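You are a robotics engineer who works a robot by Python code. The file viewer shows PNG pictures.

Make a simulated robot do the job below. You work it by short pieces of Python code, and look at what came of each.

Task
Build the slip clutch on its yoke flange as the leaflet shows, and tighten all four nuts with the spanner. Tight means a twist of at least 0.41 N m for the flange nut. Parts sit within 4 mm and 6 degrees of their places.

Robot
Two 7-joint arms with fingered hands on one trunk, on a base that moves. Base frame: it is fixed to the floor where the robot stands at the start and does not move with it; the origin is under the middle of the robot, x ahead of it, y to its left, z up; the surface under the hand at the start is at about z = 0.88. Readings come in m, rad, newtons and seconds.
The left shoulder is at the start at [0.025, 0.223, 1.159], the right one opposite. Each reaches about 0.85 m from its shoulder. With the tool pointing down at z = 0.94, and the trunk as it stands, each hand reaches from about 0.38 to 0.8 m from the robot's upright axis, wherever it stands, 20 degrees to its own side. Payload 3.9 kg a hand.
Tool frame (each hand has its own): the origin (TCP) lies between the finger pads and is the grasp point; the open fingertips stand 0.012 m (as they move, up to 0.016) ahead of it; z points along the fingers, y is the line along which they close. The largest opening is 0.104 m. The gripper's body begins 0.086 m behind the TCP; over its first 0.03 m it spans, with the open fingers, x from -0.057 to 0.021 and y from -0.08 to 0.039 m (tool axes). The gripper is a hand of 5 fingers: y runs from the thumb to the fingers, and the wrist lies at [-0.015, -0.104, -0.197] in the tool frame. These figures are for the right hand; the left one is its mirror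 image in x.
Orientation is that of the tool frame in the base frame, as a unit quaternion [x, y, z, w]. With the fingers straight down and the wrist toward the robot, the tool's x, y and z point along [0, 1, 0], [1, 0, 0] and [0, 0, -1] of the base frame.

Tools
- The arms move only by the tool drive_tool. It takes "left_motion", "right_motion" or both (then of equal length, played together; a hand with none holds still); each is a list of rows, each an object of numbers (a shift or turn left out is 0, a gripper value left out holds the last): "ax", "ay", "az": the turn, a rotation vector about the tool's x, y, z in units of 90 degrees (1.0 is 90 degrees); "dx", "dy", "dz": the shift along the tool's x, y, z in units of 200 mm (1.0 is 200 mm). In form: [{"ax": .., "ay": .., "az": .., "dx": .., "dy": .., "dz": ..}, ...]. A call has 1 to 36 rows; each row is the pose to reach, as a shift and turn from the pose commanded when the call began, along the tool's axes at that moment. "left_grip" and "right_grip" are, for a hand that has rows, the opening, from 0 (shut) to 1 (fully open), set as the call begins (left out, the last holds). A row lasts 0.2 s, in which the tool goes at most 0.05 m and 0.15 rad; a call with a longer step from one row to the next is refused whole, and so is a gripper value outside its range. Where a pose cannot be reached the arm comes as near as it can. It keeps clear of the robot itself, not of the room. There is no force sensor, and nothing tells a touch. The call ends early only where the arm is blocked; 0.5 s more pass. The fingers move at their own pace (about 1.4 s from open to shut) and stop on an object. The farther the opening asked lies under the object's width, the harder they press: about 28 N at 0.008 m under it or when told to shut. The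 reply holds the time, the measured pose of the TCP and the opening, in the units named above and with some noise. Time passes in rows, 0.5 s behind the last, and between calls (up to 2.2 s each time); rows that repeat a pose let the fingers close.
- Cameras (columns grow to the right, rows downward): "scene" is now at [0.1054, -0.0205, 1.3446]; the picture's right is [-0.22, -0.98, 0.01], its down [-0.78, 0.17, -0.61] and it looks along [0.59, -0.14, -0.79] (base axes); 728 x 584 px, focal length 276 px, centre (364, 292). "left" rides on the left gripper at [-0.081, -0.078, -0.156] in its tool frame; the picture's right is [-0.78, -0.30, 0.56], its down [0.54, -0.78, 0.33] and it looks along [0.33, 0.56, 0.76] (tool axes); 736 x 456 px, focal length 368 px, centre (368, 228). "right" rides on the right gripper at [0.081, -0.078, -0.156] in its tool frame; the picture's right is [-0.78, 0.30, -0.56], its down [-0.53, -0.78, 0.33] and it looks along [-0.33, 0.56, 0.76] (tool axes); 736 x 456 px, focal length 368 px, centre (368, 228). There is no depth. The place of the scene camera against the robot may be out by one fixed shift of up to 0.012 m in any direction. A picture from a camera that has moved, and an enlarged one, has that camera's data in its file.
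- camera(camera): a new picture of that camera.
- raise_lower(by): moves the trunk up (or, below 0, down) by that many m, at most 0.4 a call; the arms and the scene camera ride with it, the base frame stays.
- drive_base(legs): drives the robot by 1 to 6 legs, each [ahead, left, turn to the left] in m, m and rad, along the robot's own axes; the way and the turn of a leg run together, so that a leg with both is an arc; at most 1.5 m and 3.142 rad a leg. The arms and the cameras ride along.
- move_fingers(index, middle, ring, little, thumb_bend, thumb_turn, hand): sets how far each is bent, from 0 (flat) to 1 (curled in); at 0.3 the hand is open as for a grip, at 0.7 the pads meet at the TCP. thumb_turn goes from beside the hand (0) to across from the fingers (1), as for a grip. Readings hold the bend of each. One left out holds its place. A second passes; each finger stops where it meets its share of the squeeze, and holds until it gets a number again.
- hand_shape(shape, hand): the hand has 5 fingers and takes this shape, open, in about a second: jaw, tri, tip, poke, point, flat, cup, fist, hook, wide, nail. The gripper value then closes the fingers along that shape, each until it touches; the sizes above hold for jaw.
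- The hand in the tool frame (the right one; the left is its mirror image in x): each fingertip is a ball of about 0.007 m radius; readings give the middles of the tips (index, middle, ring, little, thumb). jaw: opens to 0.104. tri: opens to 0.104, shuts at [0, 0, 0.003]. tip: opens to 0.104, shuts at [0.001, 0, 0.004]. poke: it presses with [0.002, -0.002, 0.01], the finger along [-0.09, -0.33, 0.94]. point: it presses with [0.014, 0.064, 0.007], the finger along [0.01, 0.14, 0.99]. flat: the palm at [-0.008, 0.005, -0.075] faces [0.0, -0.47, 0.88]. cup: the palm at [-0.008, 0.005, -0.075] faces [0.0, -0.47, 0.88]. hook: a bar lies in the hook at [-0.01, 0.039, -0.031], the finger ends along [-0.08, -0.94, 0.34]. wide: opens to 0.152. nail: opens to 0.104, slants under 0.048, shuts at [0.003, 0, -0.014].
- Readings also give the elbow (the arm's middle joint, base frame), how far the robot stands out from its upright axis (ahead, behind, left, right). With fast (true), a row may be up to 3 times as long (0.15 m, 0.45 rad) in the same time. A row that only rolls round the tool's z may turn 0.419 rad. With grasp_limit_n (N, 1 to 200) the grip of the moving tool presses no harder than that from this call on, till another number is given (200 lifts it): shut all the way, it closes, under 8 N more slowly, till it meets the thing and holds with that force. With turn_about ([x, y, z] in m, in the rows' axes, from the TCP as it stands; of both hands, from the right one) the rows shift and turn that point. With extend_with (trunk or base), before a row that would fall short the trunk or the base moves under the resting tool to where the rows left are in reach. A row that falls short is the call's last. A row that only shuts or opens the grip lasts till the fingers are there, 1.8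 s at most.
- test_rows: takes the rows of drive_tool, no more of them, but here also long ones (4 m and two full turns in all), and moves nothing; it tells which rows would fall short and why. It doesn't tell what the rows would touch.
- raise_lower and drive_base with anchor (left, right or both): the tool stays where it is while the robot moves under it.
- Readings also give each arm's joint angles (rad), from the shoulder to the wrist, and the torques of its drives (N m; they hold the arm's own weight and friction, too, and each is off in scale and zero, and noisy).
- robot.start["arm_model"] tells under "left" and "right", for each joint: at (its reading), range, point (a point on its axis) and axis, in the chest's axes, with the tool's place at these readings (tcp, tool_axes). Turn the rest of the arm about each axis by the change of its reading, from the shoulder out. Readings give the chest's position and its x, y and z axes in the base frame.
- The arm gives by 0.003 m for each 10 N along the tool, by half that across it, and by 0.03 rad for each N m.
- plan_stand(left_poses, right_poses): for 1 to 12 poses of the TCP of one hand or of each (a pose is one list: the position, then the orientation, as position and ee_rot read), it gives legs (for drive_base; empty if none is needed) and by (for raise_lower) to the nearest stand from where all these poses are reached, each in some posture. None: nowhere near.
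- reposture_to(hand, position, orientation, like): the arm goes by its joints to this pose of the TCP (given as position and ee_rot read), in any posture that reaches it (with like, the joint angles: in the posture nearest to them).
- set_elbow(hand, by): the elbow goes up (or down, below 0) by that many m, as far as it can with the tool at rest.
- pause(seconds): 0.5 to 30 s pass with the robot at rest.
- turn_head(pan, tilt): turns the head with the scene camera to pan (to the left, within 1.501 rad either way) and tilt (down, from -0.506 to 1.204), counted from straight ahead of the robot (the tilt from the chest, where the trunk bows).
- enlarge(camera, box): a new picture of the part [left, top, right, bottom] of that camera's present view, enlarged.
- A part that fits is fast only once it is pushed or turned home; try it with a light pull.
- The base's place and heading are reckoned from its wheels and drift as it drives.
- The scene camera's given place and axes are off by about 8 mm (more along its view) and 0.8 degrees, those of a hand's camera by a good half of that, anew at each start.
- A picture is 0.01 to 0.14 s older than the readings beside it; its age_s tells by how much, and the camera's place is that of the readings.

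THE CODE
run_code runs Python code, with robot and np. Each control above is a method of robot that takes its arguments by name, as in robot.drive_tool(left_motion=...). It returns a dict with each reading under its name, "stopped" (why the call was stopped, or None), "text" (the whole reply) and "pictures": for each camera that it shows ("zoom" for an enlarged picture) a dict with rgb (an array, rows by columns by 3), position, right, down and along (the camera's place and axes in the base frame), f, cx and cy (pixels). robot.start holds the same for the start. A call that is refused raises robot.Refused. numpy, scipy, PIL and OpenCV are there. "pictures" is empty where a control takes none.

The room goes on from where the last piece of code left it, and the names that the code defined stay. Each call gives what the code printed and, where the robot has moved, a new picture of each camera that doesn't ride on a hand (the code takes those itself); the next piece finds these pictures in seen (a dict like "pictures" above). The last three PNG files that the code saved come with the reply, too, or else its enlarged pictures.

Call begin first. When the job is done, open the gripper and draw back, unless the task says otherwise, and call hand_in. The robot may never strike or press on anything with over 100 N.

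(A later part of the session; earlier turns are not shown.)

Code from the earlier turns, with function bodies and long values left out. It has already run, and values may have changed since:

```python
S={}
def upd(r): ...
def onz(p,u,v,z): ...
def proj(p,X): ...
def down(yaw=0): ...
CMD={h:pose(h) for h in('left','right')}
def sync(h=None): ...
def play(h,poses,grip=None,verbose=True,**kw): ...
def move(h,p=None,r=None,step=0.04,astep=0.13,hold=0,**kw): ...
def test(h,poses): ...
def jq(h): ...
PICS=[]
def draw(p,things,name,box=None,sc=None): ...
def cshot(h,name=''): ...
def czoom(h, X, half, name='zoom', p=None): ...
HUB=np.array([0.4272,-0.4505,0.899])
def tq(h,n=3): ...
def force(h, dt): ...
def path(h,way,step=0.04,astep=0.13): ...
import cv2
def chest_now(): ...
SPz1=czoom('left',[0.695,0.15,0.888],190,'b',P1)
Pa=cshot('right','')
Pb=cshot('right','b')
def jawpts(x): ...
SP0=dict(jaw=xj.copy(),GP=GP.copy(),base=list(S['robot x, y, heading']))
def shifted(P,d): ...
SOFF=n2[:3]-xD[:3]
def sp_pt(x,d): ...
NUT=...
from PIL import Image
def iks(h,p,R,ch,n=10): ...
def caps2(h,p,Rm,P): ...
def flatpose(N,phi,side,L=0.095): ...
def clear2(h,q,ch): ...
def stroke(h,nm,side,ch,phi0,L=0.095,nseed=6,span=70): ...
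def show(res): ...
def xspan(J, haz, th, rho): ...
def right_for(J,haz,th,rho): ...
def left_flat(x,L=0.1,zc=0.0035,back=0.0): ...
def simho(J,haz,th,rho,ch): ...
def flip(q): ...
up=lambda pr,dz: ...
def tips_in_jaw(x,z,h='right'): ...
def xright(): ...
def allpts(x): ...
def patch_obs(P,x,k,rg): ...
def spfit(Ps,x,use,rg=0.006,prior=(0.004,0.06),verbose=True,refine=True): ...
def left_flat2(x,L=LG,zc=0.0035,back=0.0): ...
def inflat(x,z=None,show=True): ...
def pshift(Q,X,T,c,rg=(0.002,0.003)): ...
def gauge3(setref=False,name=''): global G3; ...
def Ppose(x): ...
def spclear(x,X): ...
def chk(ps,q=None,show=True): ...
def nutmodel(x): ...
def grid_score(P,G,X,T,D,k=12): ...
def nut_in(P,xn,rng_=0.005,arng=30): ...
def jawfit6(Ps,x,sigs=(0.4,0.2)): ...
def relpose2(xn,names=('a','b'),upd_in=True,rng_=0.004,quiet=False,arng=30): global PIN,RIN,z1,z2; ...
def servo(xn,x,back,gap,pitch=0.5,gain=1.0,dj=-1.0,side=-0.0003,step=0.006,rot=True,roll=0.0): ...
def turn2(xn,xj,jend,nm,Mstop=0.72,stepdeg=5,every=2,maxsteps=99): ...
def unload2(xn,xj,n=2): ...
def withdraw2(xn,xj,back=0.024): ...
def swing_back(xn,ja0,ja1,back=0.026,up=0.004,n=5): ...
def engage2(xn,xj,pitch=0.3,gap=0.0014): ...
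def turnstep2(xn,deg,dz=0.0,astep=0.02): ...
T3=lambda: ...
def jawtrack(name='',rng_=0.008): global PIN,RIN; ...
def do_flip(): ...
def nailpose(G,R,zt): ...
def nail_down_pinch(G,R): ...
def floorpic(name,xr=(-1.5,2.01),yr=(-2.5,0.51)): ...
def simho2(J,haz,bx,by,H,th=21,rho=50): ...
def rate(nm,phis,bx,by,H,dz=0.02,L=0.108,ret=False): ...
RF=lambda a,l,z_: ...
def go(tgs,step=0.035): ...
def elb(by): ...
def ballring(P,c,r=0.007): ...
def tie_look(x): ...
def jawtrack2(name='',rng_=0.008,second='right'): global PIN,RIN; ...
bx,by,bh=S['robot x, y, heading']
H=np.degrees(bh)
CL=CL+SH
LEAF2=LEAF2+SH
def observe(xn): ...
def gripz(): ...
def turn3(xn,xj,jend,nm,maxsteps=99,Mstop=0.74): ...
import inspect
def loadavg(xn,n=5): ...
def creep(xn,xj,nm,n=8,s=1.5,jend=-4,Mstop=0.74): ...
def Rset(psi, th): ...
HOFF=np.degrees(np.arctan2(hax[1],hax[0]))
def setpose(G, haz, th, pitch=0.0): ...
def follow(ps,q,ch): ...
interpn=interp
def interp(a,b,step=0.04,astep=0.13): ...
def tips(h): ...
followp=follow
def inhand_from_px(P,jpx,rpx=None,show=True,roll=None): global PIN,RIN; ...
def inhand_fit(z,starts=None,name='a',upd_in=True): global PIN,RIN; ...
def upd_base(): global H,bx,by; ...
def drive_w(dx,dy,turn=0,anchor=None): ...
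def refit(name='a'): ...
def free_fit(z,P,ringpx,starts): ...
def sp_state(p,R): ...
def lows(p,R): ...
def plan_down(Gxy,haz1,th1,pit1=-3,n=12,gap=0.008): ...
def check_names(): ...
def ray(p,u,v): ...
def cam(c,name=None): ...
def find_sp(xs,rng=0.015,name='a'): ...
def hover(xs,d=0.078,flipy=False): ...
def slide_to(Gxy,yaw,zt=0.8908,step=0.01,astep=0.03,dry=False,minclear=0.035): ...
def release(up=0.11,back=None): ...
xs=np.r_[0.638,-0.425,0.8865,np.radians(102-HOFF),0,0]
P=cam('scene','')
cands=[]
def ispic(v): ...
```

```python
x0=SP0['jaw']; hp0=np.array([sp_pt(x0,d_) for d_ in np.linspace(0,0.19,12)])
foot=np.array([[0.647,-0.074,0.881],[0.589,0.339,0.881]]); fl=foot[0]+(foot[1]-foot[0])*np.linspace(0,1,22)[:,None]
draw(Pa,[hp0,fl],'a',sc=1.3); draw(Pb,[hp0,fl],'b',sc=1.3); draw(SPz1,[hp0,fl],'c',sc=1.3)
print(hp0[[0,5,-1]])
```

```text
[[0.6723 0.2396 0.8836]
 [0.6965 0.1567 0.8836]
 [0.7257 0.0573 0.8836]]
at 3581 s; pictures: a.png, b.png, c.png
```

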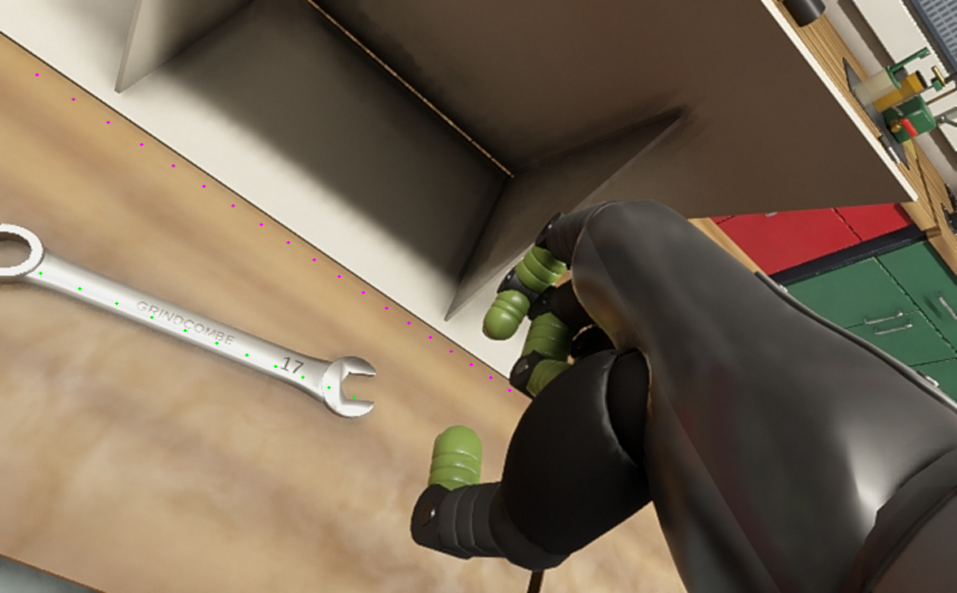

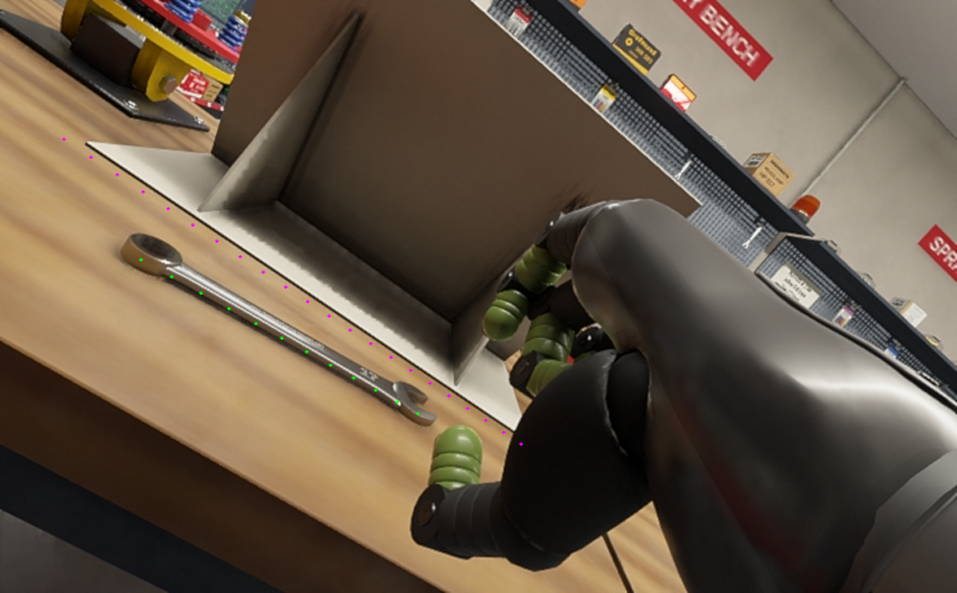

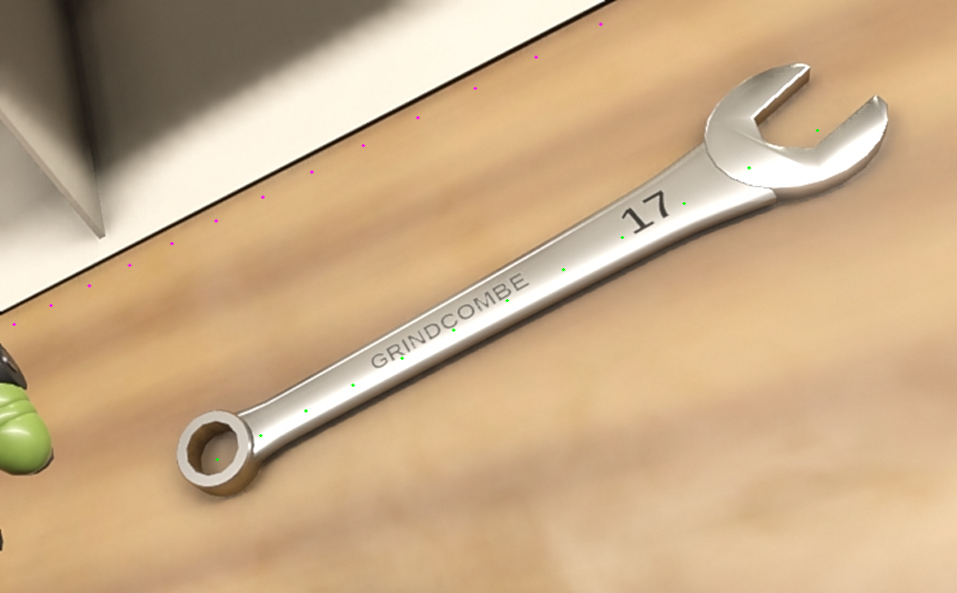

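```python
RIB0=np.array([onz(Pa,118/1.3,93/1.3,0.882),onz(Pa,447/1.3,320/1.3,0.882)]); print(RIB0)
print(onz(Pa,352/1.3,387/1.3,0.8865), onz(Pa,12/1.3,248/1.3,0.891), SP0['jaw'][:2])
upd_base(); ps=path('right',[(RF(0.30,-0.42,1.2),down(H-30))],0.04,0.12); tt=test('right',ps); print(tt[:60])
if tt.startswith('every'): play('right',ps,verbose=False)
drive_w(1.275-bx,-0.32-by,turn=(187.6-H+180)%360-180)
r_=robot.raise_lower(by=-0.06); upd(r_); sync(); print(r_['stopped'],S['left_position'],S['right_position'])
G_=sp_pt(xs,0.082)
go([(np.r_[G_[:2]+[0.03,0.0],1.0],down(192))])
xs=find_sp(xs,0.02); print(xs,np.degrees(xs[3])+HOFF)
```

```text
[[0.6148 0.0125 0.882 ]
 [0.5793 0.2633 0.882 ]]
[0.6688 0.234  0.8865] [0.7206 0.06   0.891 ] [0.6679 0.2384]
every row is in reach
right fingertips at the last pose, as 
stopped None [1.2716, -0.3241, -3.012] t 3584.6 left [0.8302, -0.5081, 1.1594]
None [0.8335, -0.5061, 1.1013] [0.9224, 0.0596, 1.1409]
every row is in reach
 clutch 0.220 leaflet 0.311 [ 1.49  0.44 -1.18  1.52  0.85 -1.56  1.01] [0.9898, -0.7087, 1.1039]
jaw [ 0.6429 -0.4263  0.8865] az 114.4 tilt [0. 0.] score 0.655
[ 0.6429 -0.4263  0.8865  1.9973  0.      0.    ] 98.23810869202524
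at 3588 s; pictures: scene, a.png
```

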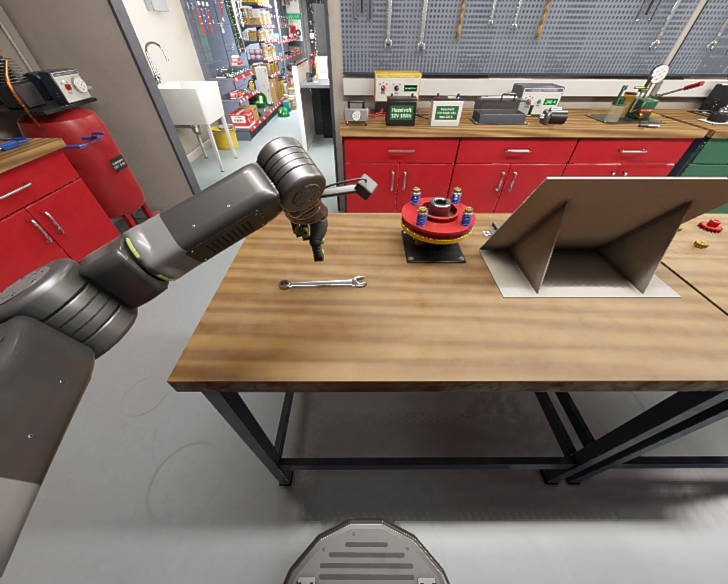

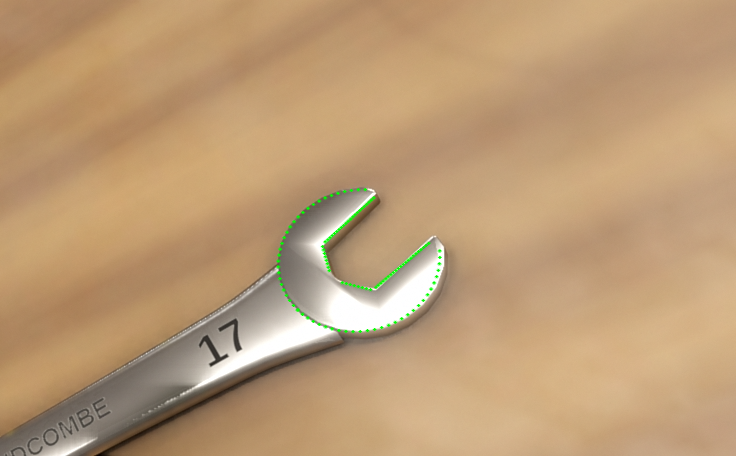

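```python
G_,R_=hover(xs,0.082,flipy=True)
P=cshot('left',''); hp=np.array([sp_pt(xs,d_) for d_ in np.linspace(0.02,0.18,17)])+[0,0,0.002]
draw(P,[hp,jawpts(xs)],'a',sc=1.3)
xs=find_sp(xs,0.004,name=''); G_=sp_pt(xs,0.082); print(G_)
nail_down_pinch(G_,R_)
p_,R1_=CMD['left']; move('left',p_+[0,0,0.003],R1_,step=0.003); move('left',p_+[0,0,0.0045],R1_,step=0.003,verbose=False)
print(S['left_width'],S['left_position'],CMD['left'][0]); P=cshot('left','b')
```

```text
every row is in reach
 clutch 0.195 leaflet 0.311 [ 1.33  0.43 -1.26  1.37  0.75 -1.29  0.94] [0.9984, -0.7045, 1.0549]
jaw [ 0.6429 -0.4242  0.8865] az 116.9 tilt [0. 0.] score 0.627
[ 0.6624 -0.504   0.8832]
[ 0.6609 -0.5056  0.8881] [-0.8 -0.8  2.9]
width 0.0149
left at [ 0.6629 -0.5072  0.874 ] err mm [ 0.1 -0.6 -2.7] deg [ 0.3 -0.2  0.1] w 0.0126 t 3595.4
0.012 [0.6614, -0.5072, 0.8737] [ 0.6628 -0.5066  0.8782]
at 3596 s; pictures: scene, a.png, b.png
```

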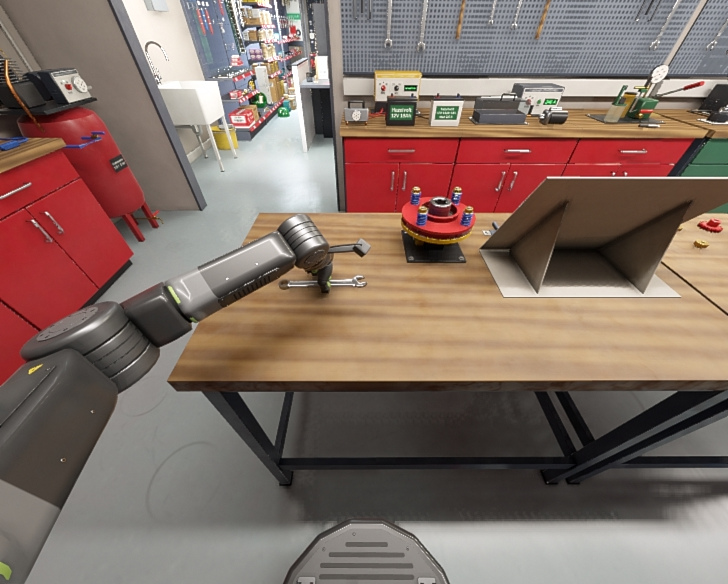

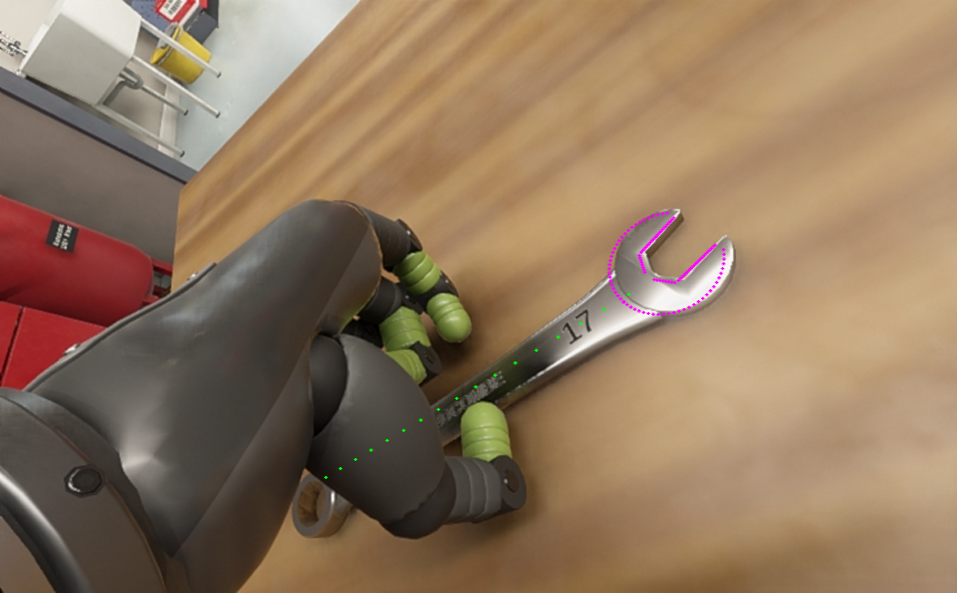

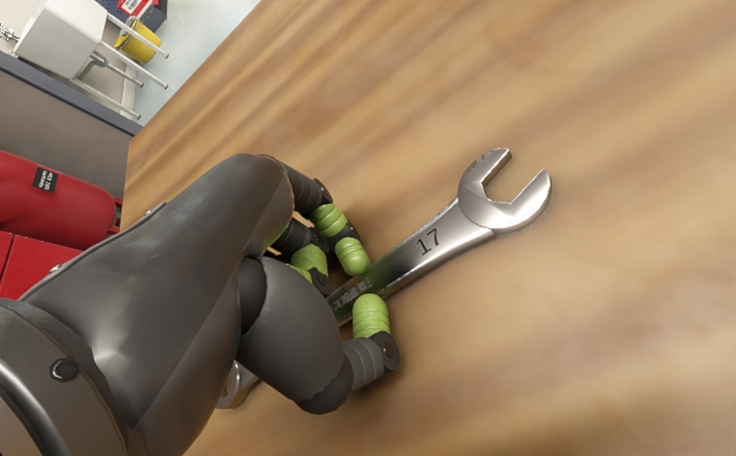

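```python
upd(robot.pause(seconds=0.6)); print(S['left_position'],CMD['left'][0],S['chest position'],S['left_joint torques'])
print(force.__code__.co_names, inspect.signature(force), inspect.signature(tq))
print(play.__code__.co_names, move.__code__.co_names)
```

```text
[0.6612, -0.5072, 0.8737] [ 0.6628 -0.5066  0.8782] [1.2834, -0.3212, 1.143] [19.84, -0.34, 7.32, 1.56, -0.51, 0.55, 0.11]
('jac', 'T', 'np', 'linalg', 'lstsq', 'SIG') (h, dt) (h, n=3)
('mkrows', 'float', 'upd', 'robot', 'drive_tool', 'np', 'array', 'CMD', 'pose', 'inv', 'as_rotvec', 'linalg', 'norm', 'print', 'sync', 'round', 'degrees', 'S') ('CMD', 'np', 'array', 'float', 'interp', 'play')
at 3597 s; pictures: scene
```

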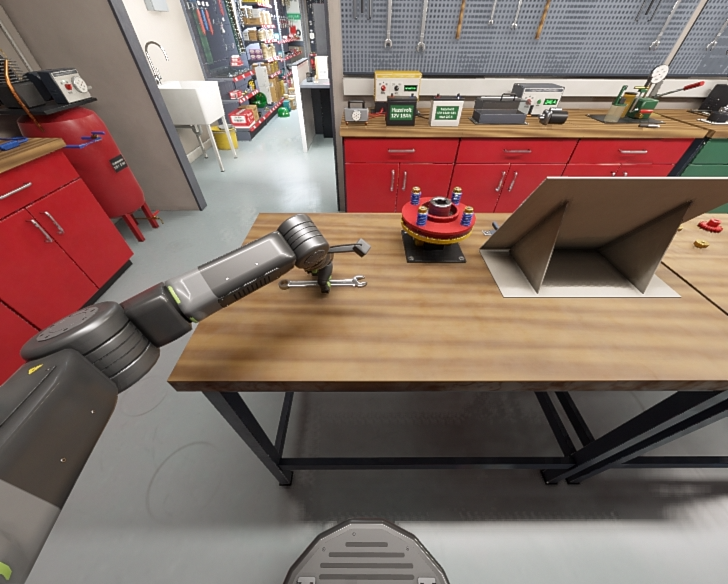

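```python
t0_=tq('left'); p_,R1_=CMD['left']
move('left',p_+[0,0,0.002],R1_,step=0.002); print('force change',force('left',tq('left')-t0_).round(1), S['left_position'], S['chest position'])
P=cshot('left','b')
```

```text
left at [ 0.6606 -0.5075  0.8777] err mm [-2.2 -0.9 -2.5] deg [ 0.3 -0.2  0.1] w 0.0118 t 3598.3
force change [-0.2  0.1 -0.4] [0.6606, -0.5073, 0.8775] [1.2833, -0.3212, 1.143]
at 3599 s; pictures: scene, b.png
```

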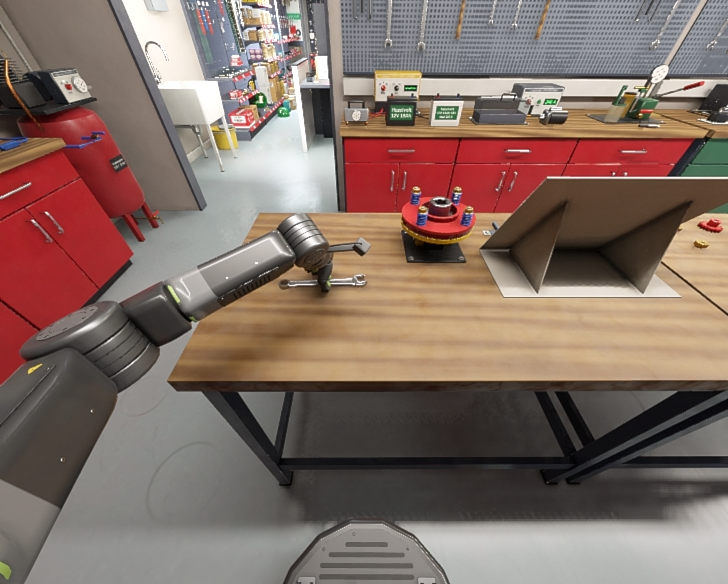

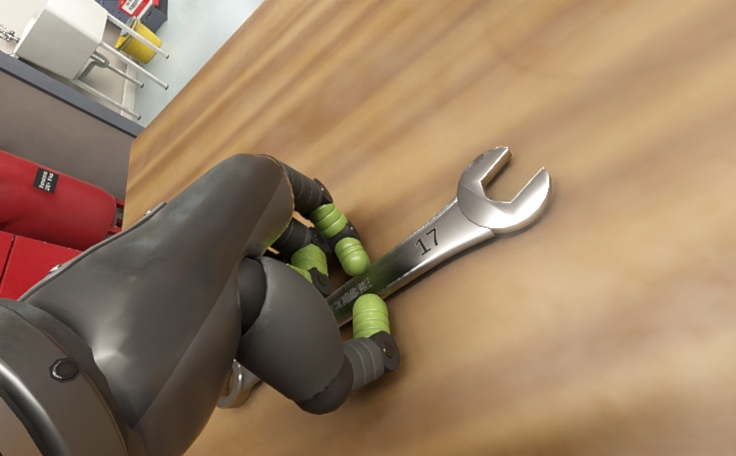

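```python
ok=slide_to([0.745,-0.29],190,zt=0.8925)
P=cshot('left','b')
```

```text
23 rows; err 0.000 margin 0.42 clutch 0.144 leaflet 0.224
left at [ 0.7445 -0.2938  0.8762] err mm [-1.  -1.1 -1.5] deg [ 0.1 -0.2 -0. ] w 0.0131 t 3604.3
at 3604 s; pictures: scene, b.png
```

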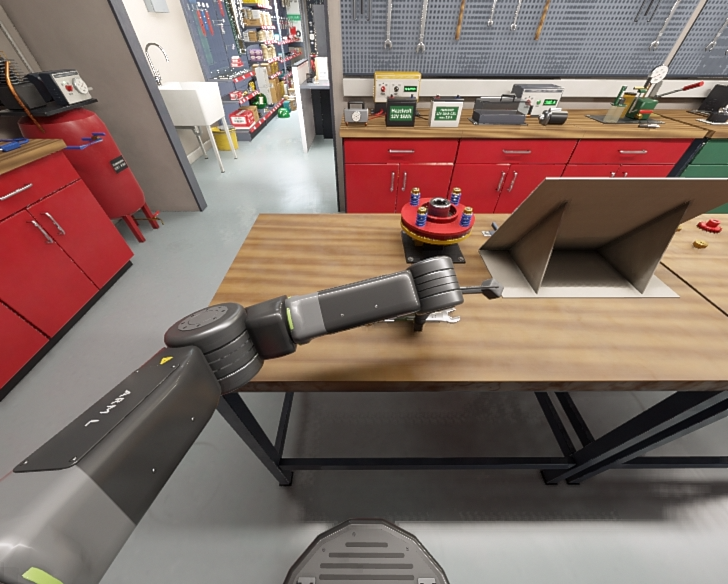

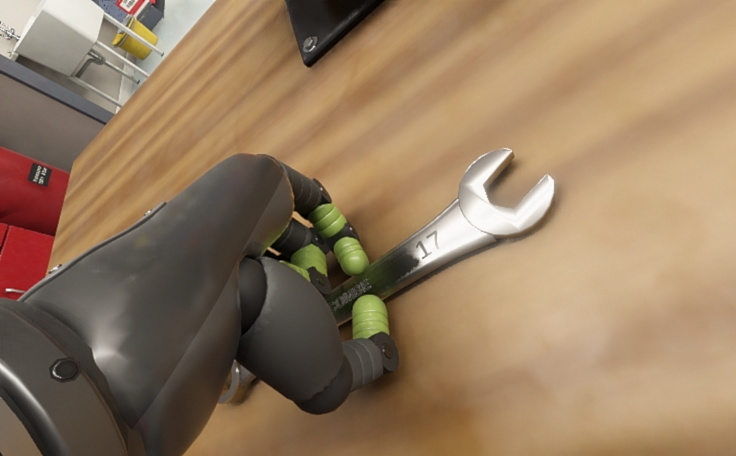

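```python
drive_w(-0.043,0.32,anchor='left')
print(S['left_width']); P=cshot('left','a')
ok=slide_to([0.735,0.0],192,zt=0.8925)
P=cshot('left','b')
```

```text
stopped None [1.2269, -0.0096, -3.007] t 3611.2 left [0.7444, -0.2985, 0.8772]
0.0119
30 rows; err 0.000 margin 0.49 clutch 0.144 leaflet 0.179
left at [ 0.7367 -0.0012  0.876 ] err mm [ 1.1  1.4 -1.7] deg [-0.3 -0.  -0.1] w 0.0117 t 3617.6
at 3618 s; pictures: scene, a.png, b.png
```

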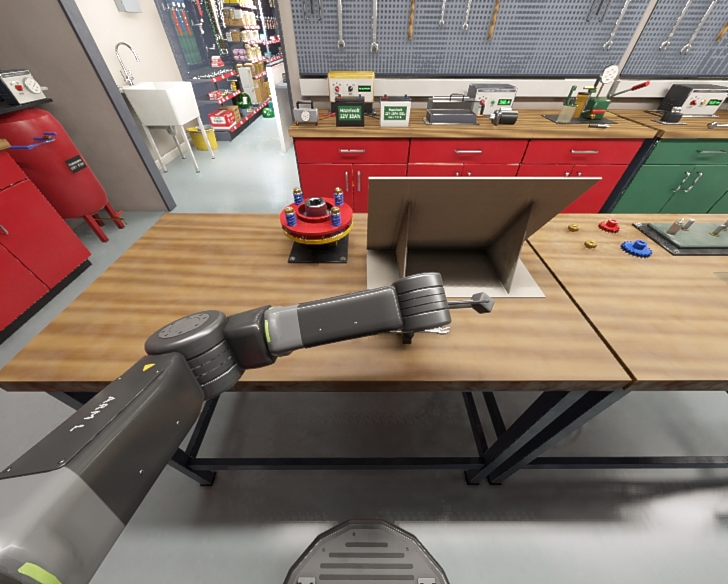

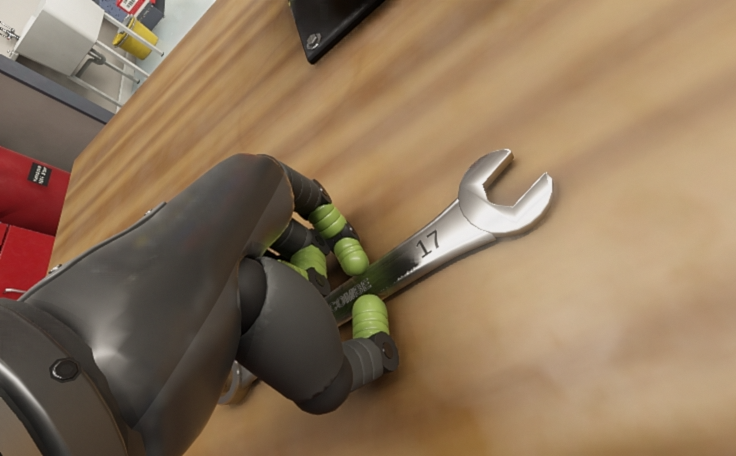

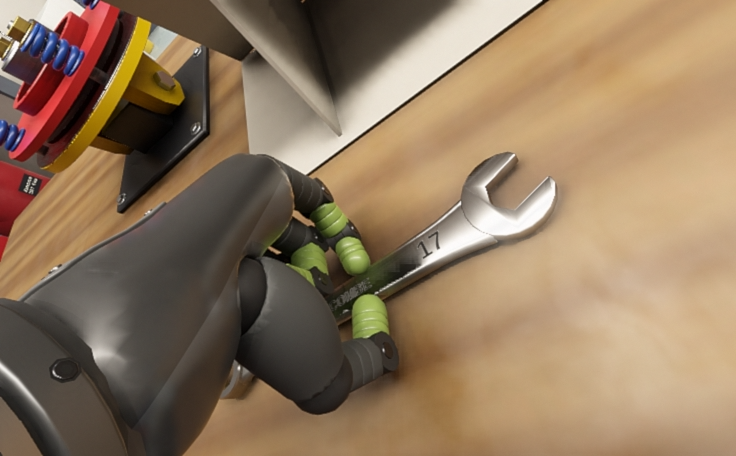

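```python
print('rib now',onz(P,340,136,0.882),'then',RIB0[0])
drive_w(-0.02,0.2,anchor='left')
P=cshot('left','a'); print(S['left_width'])
z=czoom('left',np.r_[RIB0[0]],60,'b')
```

```text
rib now [ 0.6292 -0.0067  0.882 ] then [0.6148 0.0125 0.882 ]
stopped None [1.2112, 0.1937, -3.011] t 3622.2 left [0.7349, -0.0038, 0.8759]
0.0113
at 3622 s; pictures: scene, a.png, b.png
```

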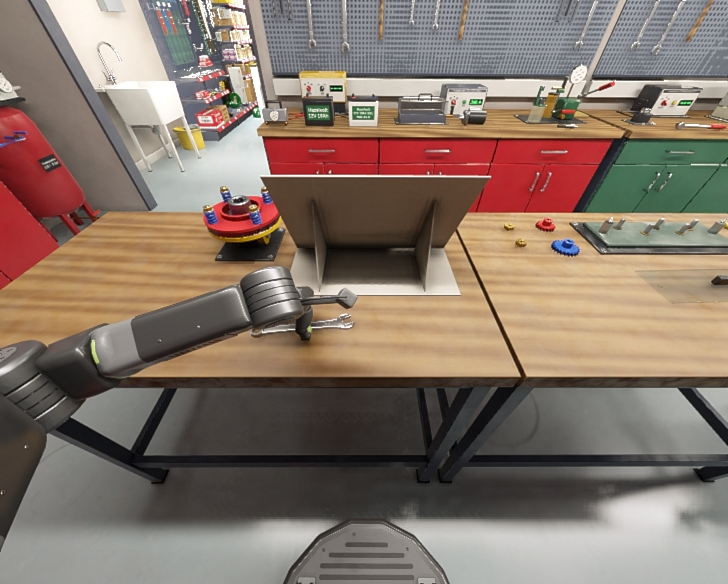

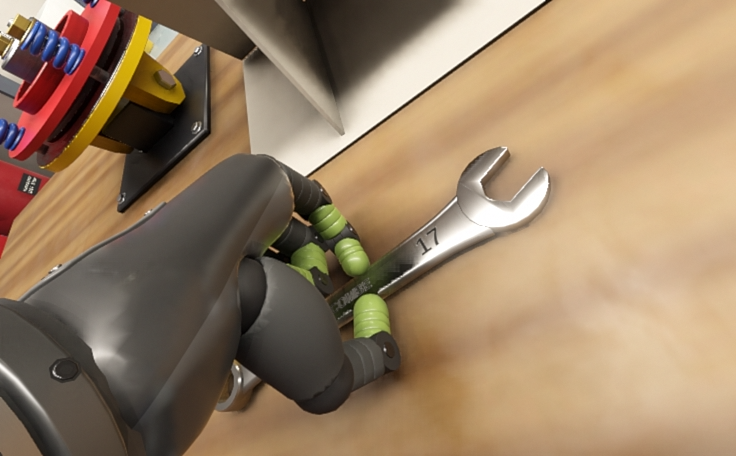

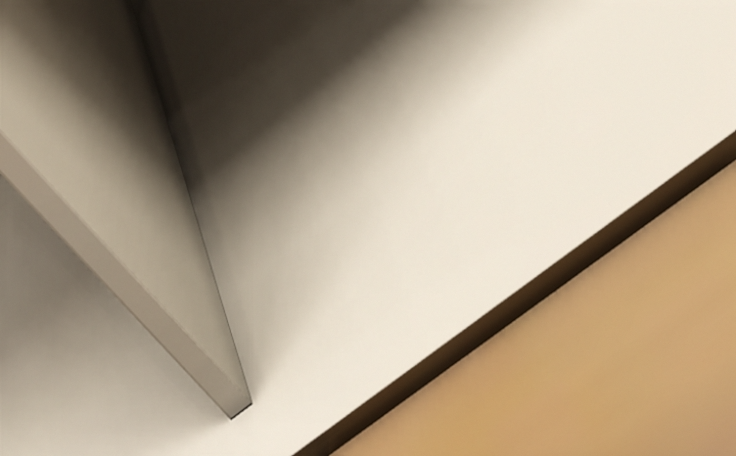

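```python
rib=onz(z,242,411,0.882); sh_=rib-RIB0[0]; print(rib,sh_)
Gh=onz(Pa,352/1.3,387/1.3,0.8865)[:2]-SP0['jaw'][:2]+sp_pt(SP0['jaw'],0.082)[:2]+sh_[:2]; print(Gh)
ok=slide_to([0.725,0.10],194,zt=0.8925) and slide_to(Gh,196.3,zt=0.8925)
P=cshot('left','a')
if ok:
    G_,yw_=release()
    hz=yw_-90; xs=np.r_[G_[:2]+0.082*np.array([np.cos(np.radians(hz)),np.sin(np.radians(hz))]),0.8865,np.radians(hz-HOFF),0,0]
    p_,R1_=CMD['left']; go([(p_+[0.04,0.0,0.11],R1_)])
    xs=find_sp(xs,0.012,name='b'); print(xs,np.degrees(xs[3])+HOFF)
    P=cshot('left','c')
```

```text
[ 0.6284 -0.0063  0.882 ] [ 0.0137 -0.0188  0.    ]
[0.7098 0.1378]
11 rows; err 0.000 margin 0.49 clutch 0.216 leaflet 0.185
left at [0.7248 0.0988 0.8779] err mm [-0.9  1.4  0.2] deg [-0.1 -0.2 -0.1] w 0.0114 t 3624.8
5 rows; err 0.000 margin 0.38 clutch 0.278 leaflet 0.178
left at [0.7093 0.1368 0.8785] err mm [-1.3  1.6  0.8] deg [-0.1 -0.1 -0. ] w 0.0114 t 3626.3
width 0.0308
every row is in reach
 clutch 0.299 leaflet 0.117 [ 1.59  0.26 -1.31  1.88  0.93 -1.89  1.57] [0.8992, -0.1406, 1.1331]
jaw [0.6843 0.2161 0.8865] az -239.6 tilt [0. 0.] score 0.663
[ 0.6843  0.2161  0.8865 -4.1814  0.      0.    ] -255.77778049198963
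at 3631 s; pictures: scene, a.png, b.png, c.png
```

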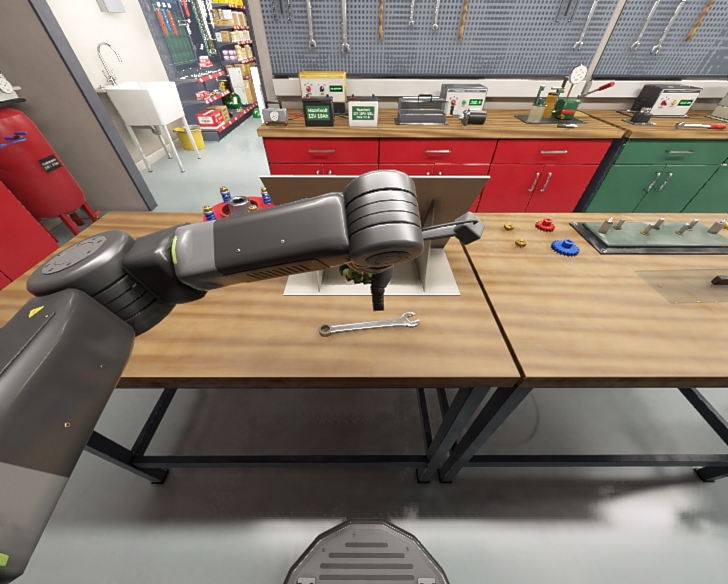

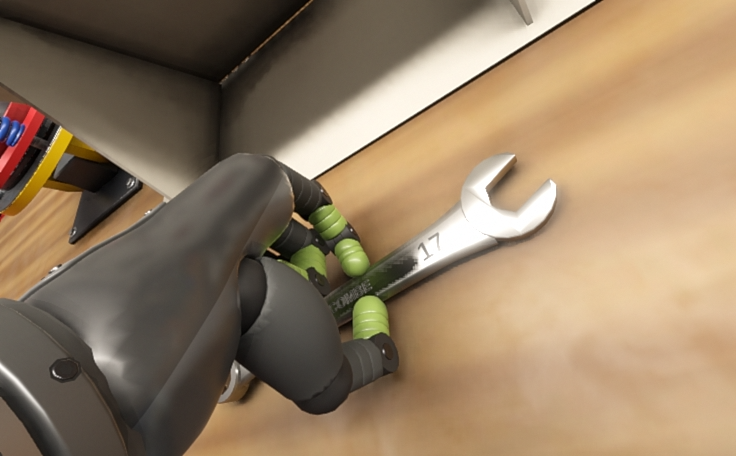

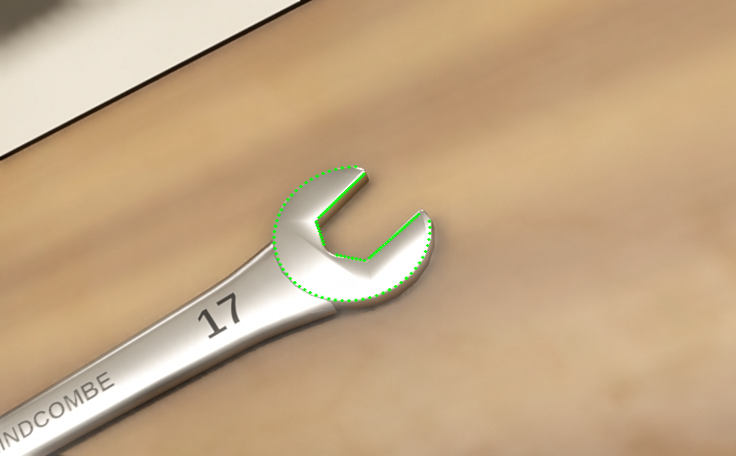

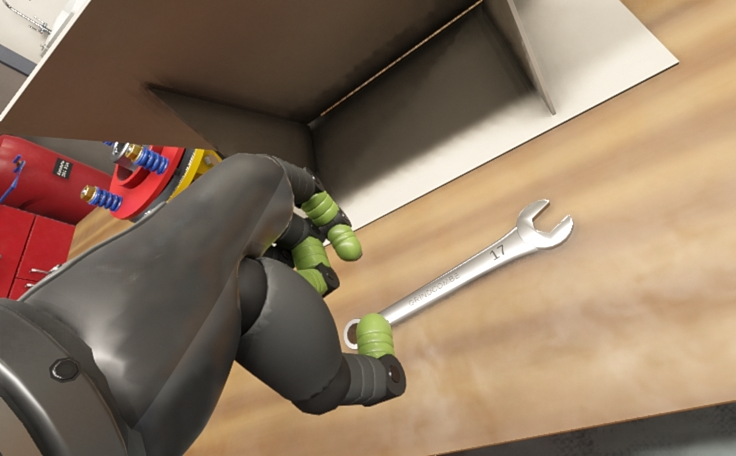

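```python
print('rib2',onz(P,554,114,0.882)-RIB0[1])
upd_base()
go([(np.array([0.80,0.08,1.03]),down(192)),(RF(0.44,0.14,1.08),down(H))])
r_=robot.raise_lower(by=0.06); upd(r_); sync(); print(r_['stopped'],S['left_position'],S['right_position'])
drive_w(1.25-bx,-0.10-by)
upd_base(); go([(np.array([0.66,-0.33,1.14]),down(H))])
P=cshot('left','a')
ctr=np.array([0.4547+0.01,-0.248-0.015,1.0])
z=czoom('left',ctr,110,'b')
```

```text
rib2 [ 0.014  -0.0192  0.    ]
every row is in reach
 clutch 0.291 leaflet 0.146 [ 1.8   0.77 -1.29  2.13  1.25 -1.7   1.3 ] [0.9955, -0.2742, 1.1938]
None [0.7925, -0.0022, 1.1396] [0.8578, 0.5749, 1.1998]
stopped None [1.2452, -0.1028, -3.009] t 3637.6 left [0.8322, -0.2953, 1.1386]
every row is in reach
 clutch 0.156 leaflet 0.202 [ 1.57  0.48 -1.11  1.37  0.98 -1.56  0.76] [0.982, -0.4988, 1.2121]
at 3640 s; pictures: scene, a.png, b.png
```

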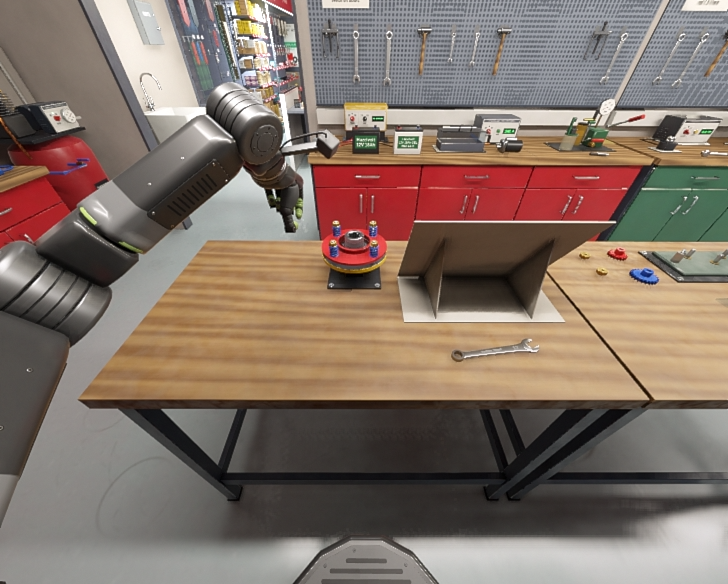

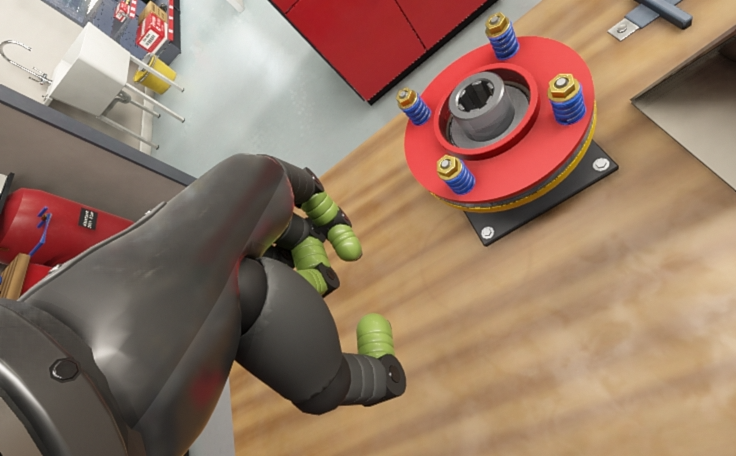

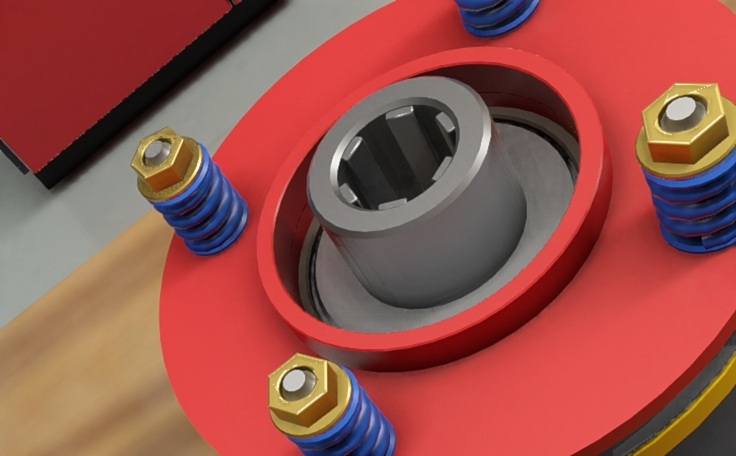

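```python
px=dict(A=(562,84),B=(497,22),C=(406,97),D=(448,164))
tiles=[]; pos={}
for nm in 'ABCD':
    X=onz(P,*px[nm],1.028); zz=czoom('left',X,62,''); n0=NUT[nm].copy(); n0[:2]=X[:2]
    d_,a_,s_=nut_in(zz,n0,0.005,30); n1=n0.copy(); n1[:3]+=d_; n1[3]=a_; pos[nm]=onz(zz,*proj(zz,n1[:3]),1.0272)
    print(nm,'corner now %.1f, at the stop %.1f'%(np.degrees(a_)%60,np.degrees(NUT[nm][3])%60),'score %.2f'%s_,pos[nm].round(4))
    uu=proj(zz,n1[:3]).astype(int); im=zz['rgb']; y0=int(np.clip(uu[1]-120,0,456-330)); x0=int(np.clip(uu[0]-165,0,736-330)); tiles.append(im[y0:y0+330,x0:x0+330])
Image.fromarray(np.vstack([np.hstack(tiles[:2]),np.hstack(tiles[2:])])).save('a.png')
cen=np.mean([pos[k_] for k_ in pos],0); print('centre',cen)
print('HUB',HUB if np.size(HUB)<10 else np.shape(HUB))
zs=czoom('left',np.r_[cen[:2],0.98],190,'b')
```

```text
A corner now 45.9, at the stop 45.2 score 0.73 [ 0.5091 -0.1847  1.0272]
B corner now 6.2, at the stop 5.5 score 0.67 [ 0.3996 -0.1997  1.0272]
C corner now 20.0, at the stop 18.2 score 0.65 [ 0.4146 -0.3092  1.0272]
D corner now 42.3, at the stop 40.2 score 0.75 [ 0.5241 -0.2939  1.0272]
centre [ 0.4618 -0.2469  1.0272]
HUB [ 0.4272 -0.4505  0.899 ]
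at 3640 s; pictures: a.png, b.png
```

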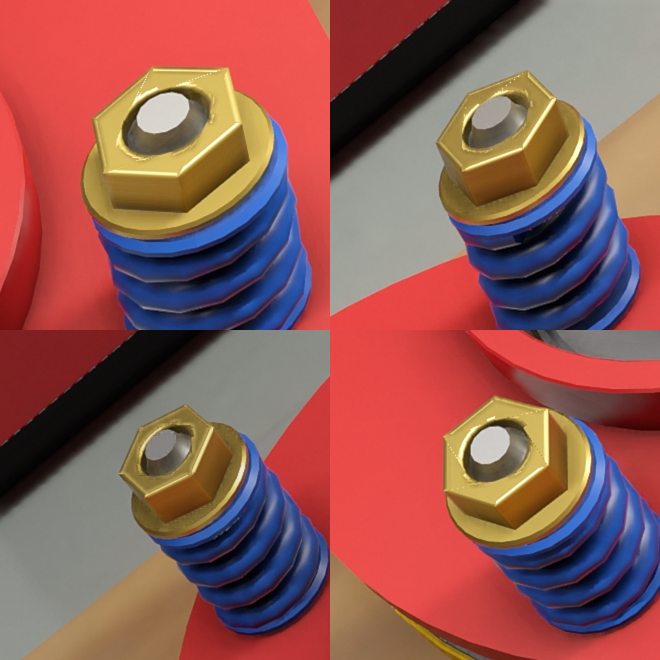

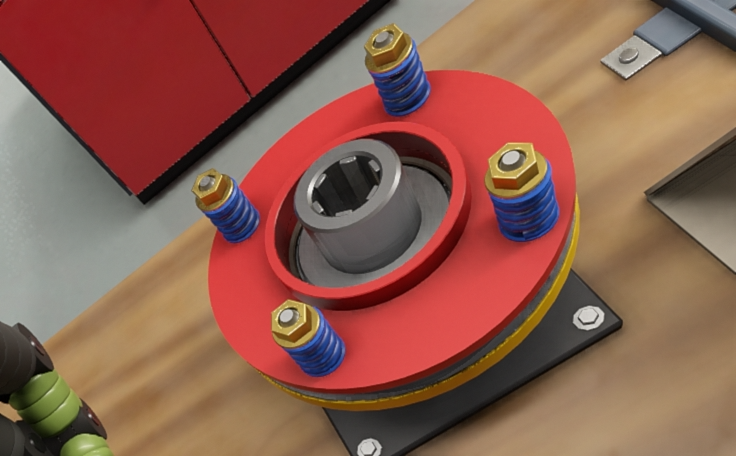

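```python
drive_w(1.215-bx,-0.02-by)
ch=chest_now(); q0=jq('left')
for X in [(0.52,-0.34,1.15),(0.50,-0.34,1.15),(0.54,-0.34,1.14),(0.56,-0.34,1.14)]:
    q,o=followp(interpn(CMD['left'],(np.array(X),down(H)),8),q0,ch); print(X,o[:,0].max().round(3),o[:,1].min().round(2),o[:,2].min().round(3),o[:,3].min().round(3))
```

```text
stopped None [1.2187, -0.0159, -3.01] t 3641.6 left [0.6301, -0.2463, 1.142]
(0.52, -0.34, 1.15) 0.0 0.14 0.108 0.14
(0.5, -0.34, 1.15) 0.026 0.09 0.101 0.14
(0.54, -0.34, 1.14) 0.0 0.55 0.103 0.141
(0.56, -0.34, 1.14) 0.0 0.54 0.107 0.141
at 3642 s; pictures: scene
```

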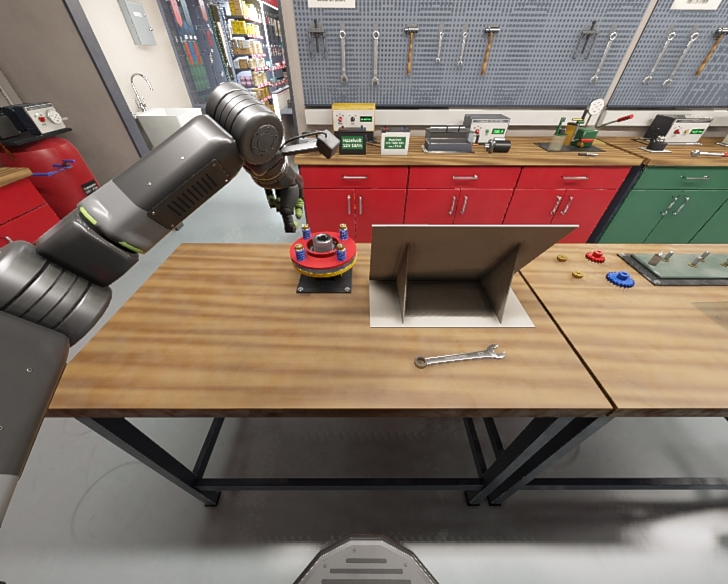

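```python
zA=czoom('left',np.r_[cen[:2],0.985],80,'')
go([(np.array([0.54,-0.34,1.14]),down(H))])
zB=czoom('left',np.r_[cen[:2],0.985],100,'a'); zW=czoom('left',np.r_[cen[:2],1.0],200,'')
pos2={}
for nm in 'ABCD':
    zz=czoom('left',pos[nm],62,''); n0=NUT[nm].copy(); n0[:3]=pos[nm]
    d_,a_,s_=nut_in(zz,n0,0.008,8); pos2[nm]=onz(zz,*proj(zz,n0[:3]+d_),1.0272); print(nm,pos2[nm].round(4),round(s_,2),round(np.degrees(a_)%60,1))
cen2=np.mean(list(pos2.values()),0); print(cen2)
def polar(Pz,c,zh,r0,r1,n=360,m=120):
    a=np.linspace(0,2*np.pi,n,endpoint=False); r=np.linspace(r0,r1,m)
    X=np.stack([c[0]+r[:,None]*np.cos(a),c[1]+r[:,None]*np.sin(a),np.full((m,n),zh)],-1); uv=proj(Pz,X.reshape(-1,3)).reshape(m,n,2).astype(np.float32)
    return cv2.remap(Pz['rgb'],uv[...,0],uv[...,1],cv2.INTER_LINEAR)
for nm_ in ['RING','RED','HC','HT','RC','XR2','FC','FC2','RT','RT2']:
    v_=globals().get(nm_); print(nm_, v_ if np.size(v_)<12 else np.shape(v_))
```

```text
every row is in reach
 clutch 0.104 leaflet 0.147 [ 1.65  0.32 -1.07  0.67  1.   -1.31  0.28] [0.932, -0.3688, 1.2402]
A [ 0.5063 -0.1855  1.0272] 0.71 43.9
B [ 0.3972 -0.2007  1.0272] 0.66 6.6
C [ 0.4127 -0.3098  1.0272] 0.71 19.1
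D [ 0.5215 -0.2946  1.0272] 0.72 42.2
[ 0.4595 -0.2477  1.0272]
RING [0.7243 0.06   0.89  ]
RED [ 0.7152 -0.277   0.8866]
HC [-0.0046  0.      0.    ]
HT (array([ 0.0032, -0.0011,  0.0349]), array([-0.0081,  0.0129, -0.9999]))
RC Rotation.from_matrix(array([[ 0.4037, -0.9148, -0.0127],
                            [-0.9149, -0.4036, -0.0097],
                            [ 0.0038,  0.0155, -0.9999]]))
XR2 [ 0.4385 -0.2135  0.979   0.      0.    ]
FC [ 0.439  -0.214   0.9645]
FC2 [ 0.44   -0.2155]
RT (array([ 0.0021,  0.054 , -0.0015]), array([-0.0259, -0.0399, -0.9988]))
RT2 (array([ 0.0013,  0.0545, -0.0011]), array([-0.0317, -0.0358, -0.9989]))
at 3643 s; pictures: scene, a.png
```

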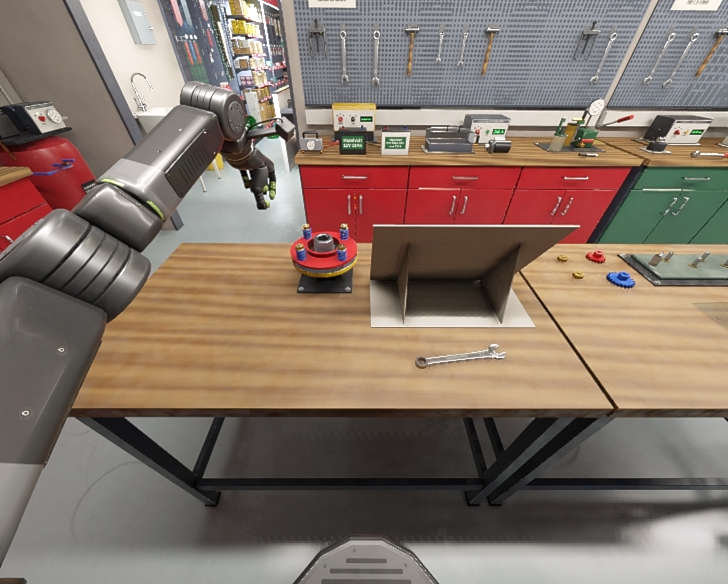

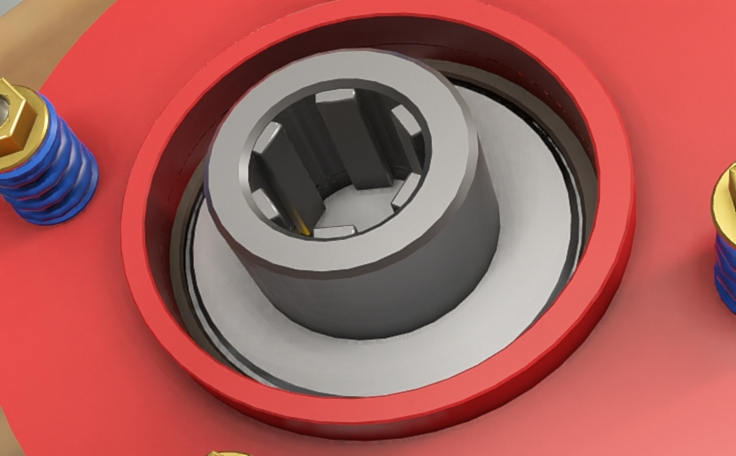

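```python
def circ(Pz,pts,zh):
    X=np.array([onz(Pz,a,b,zh)[:2] for a,b in pts]); A_=np.c_[2*X,np.ones(len(X))]; s_=np.linalg.lstsq(A_,(X**2).sum(1),rcond=None)[0]; r_=np.sqrt(s_[2]+s_[0]**2+s_[1]**2)
    return ((s_[:2]-cen2[:2])*1000).round(1),round(r_*1000,1),(np.abs(np.linalg.norm(X-s_[:2],axis=1)-r_).max()*1000).round(1)
def topview(Pz,c,zh,half=0.055,n=880,rads=()):
    g_=np.linspace(-half,half,n); Xg,Yg=np.meshgrid(g_,g_)
    X=np.stack([c[0]+Yg,c[1]+Xg,np.full_like(Xg,zh)],-1); uv=proj(Pz,X.reshape(-1,3)).reshape(n,n,2).astype(np.float32)
    im=cv2.remap(Pz['rgb'],uv[...,0],uv[...,1],cv2.INTER_CUBIC); im=(255*(im/255.)**0.6).astype(np.uint8)
    for r_ in rads:
        for a in np.linspace(0,2*np.pi,72,endpoint=False): cv2.circle(im,(int(round((r_*np.cos(a)+half)/(2*half)*(n-1))),int(round((r_*np.sin(a)+half)/(2*half)*(n-1)))),1,(0,255,0),-1)
    return im
Image.fromarray(topview(zB,cen2,0.979,rads=(0.036,0.040,0.044))).save('a.png')
shoulder=[(470,91),(530,130),(563,180),(571,230),(550,292),(490,355),(400,392),(300,390),(230,350),(197,290),(193,240)]
for zh in (0.975,0.979): print('hub shoulder at z',zh,circ(zB,shoulder,zh))
top=[(360,50),(430,66),(474,120),(470,185),(420,245),(330,278),(250,263),(206,200),(225,125),(285,70)]
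for zh in (1.005,1.01,1.015): print('hub top at z',zh,circ(zB,top,zh))
```

```text
hub shoulder at z 0.975 (array([-1.1, -0.1]), np.float64(40.6), np.float64(0.6))
hub shoulder at z 0.979 (array([ 0.8, -0.1]), np.float64(40.1), np.float64(0.6))
hub top at z 1.005 (array([-5.8,  0.6]), np.float64(27.7), np.float64(0.7))
hub top at z 1.01 (array([-3.2,  0.5]), np.float64(27.2), np.float64(0.7))
hub top at z 1.015 (array([-0.5,  0.5]), np.float64(26.7), np.float64(0.7))
at 3643 s; pictures: a.png
```

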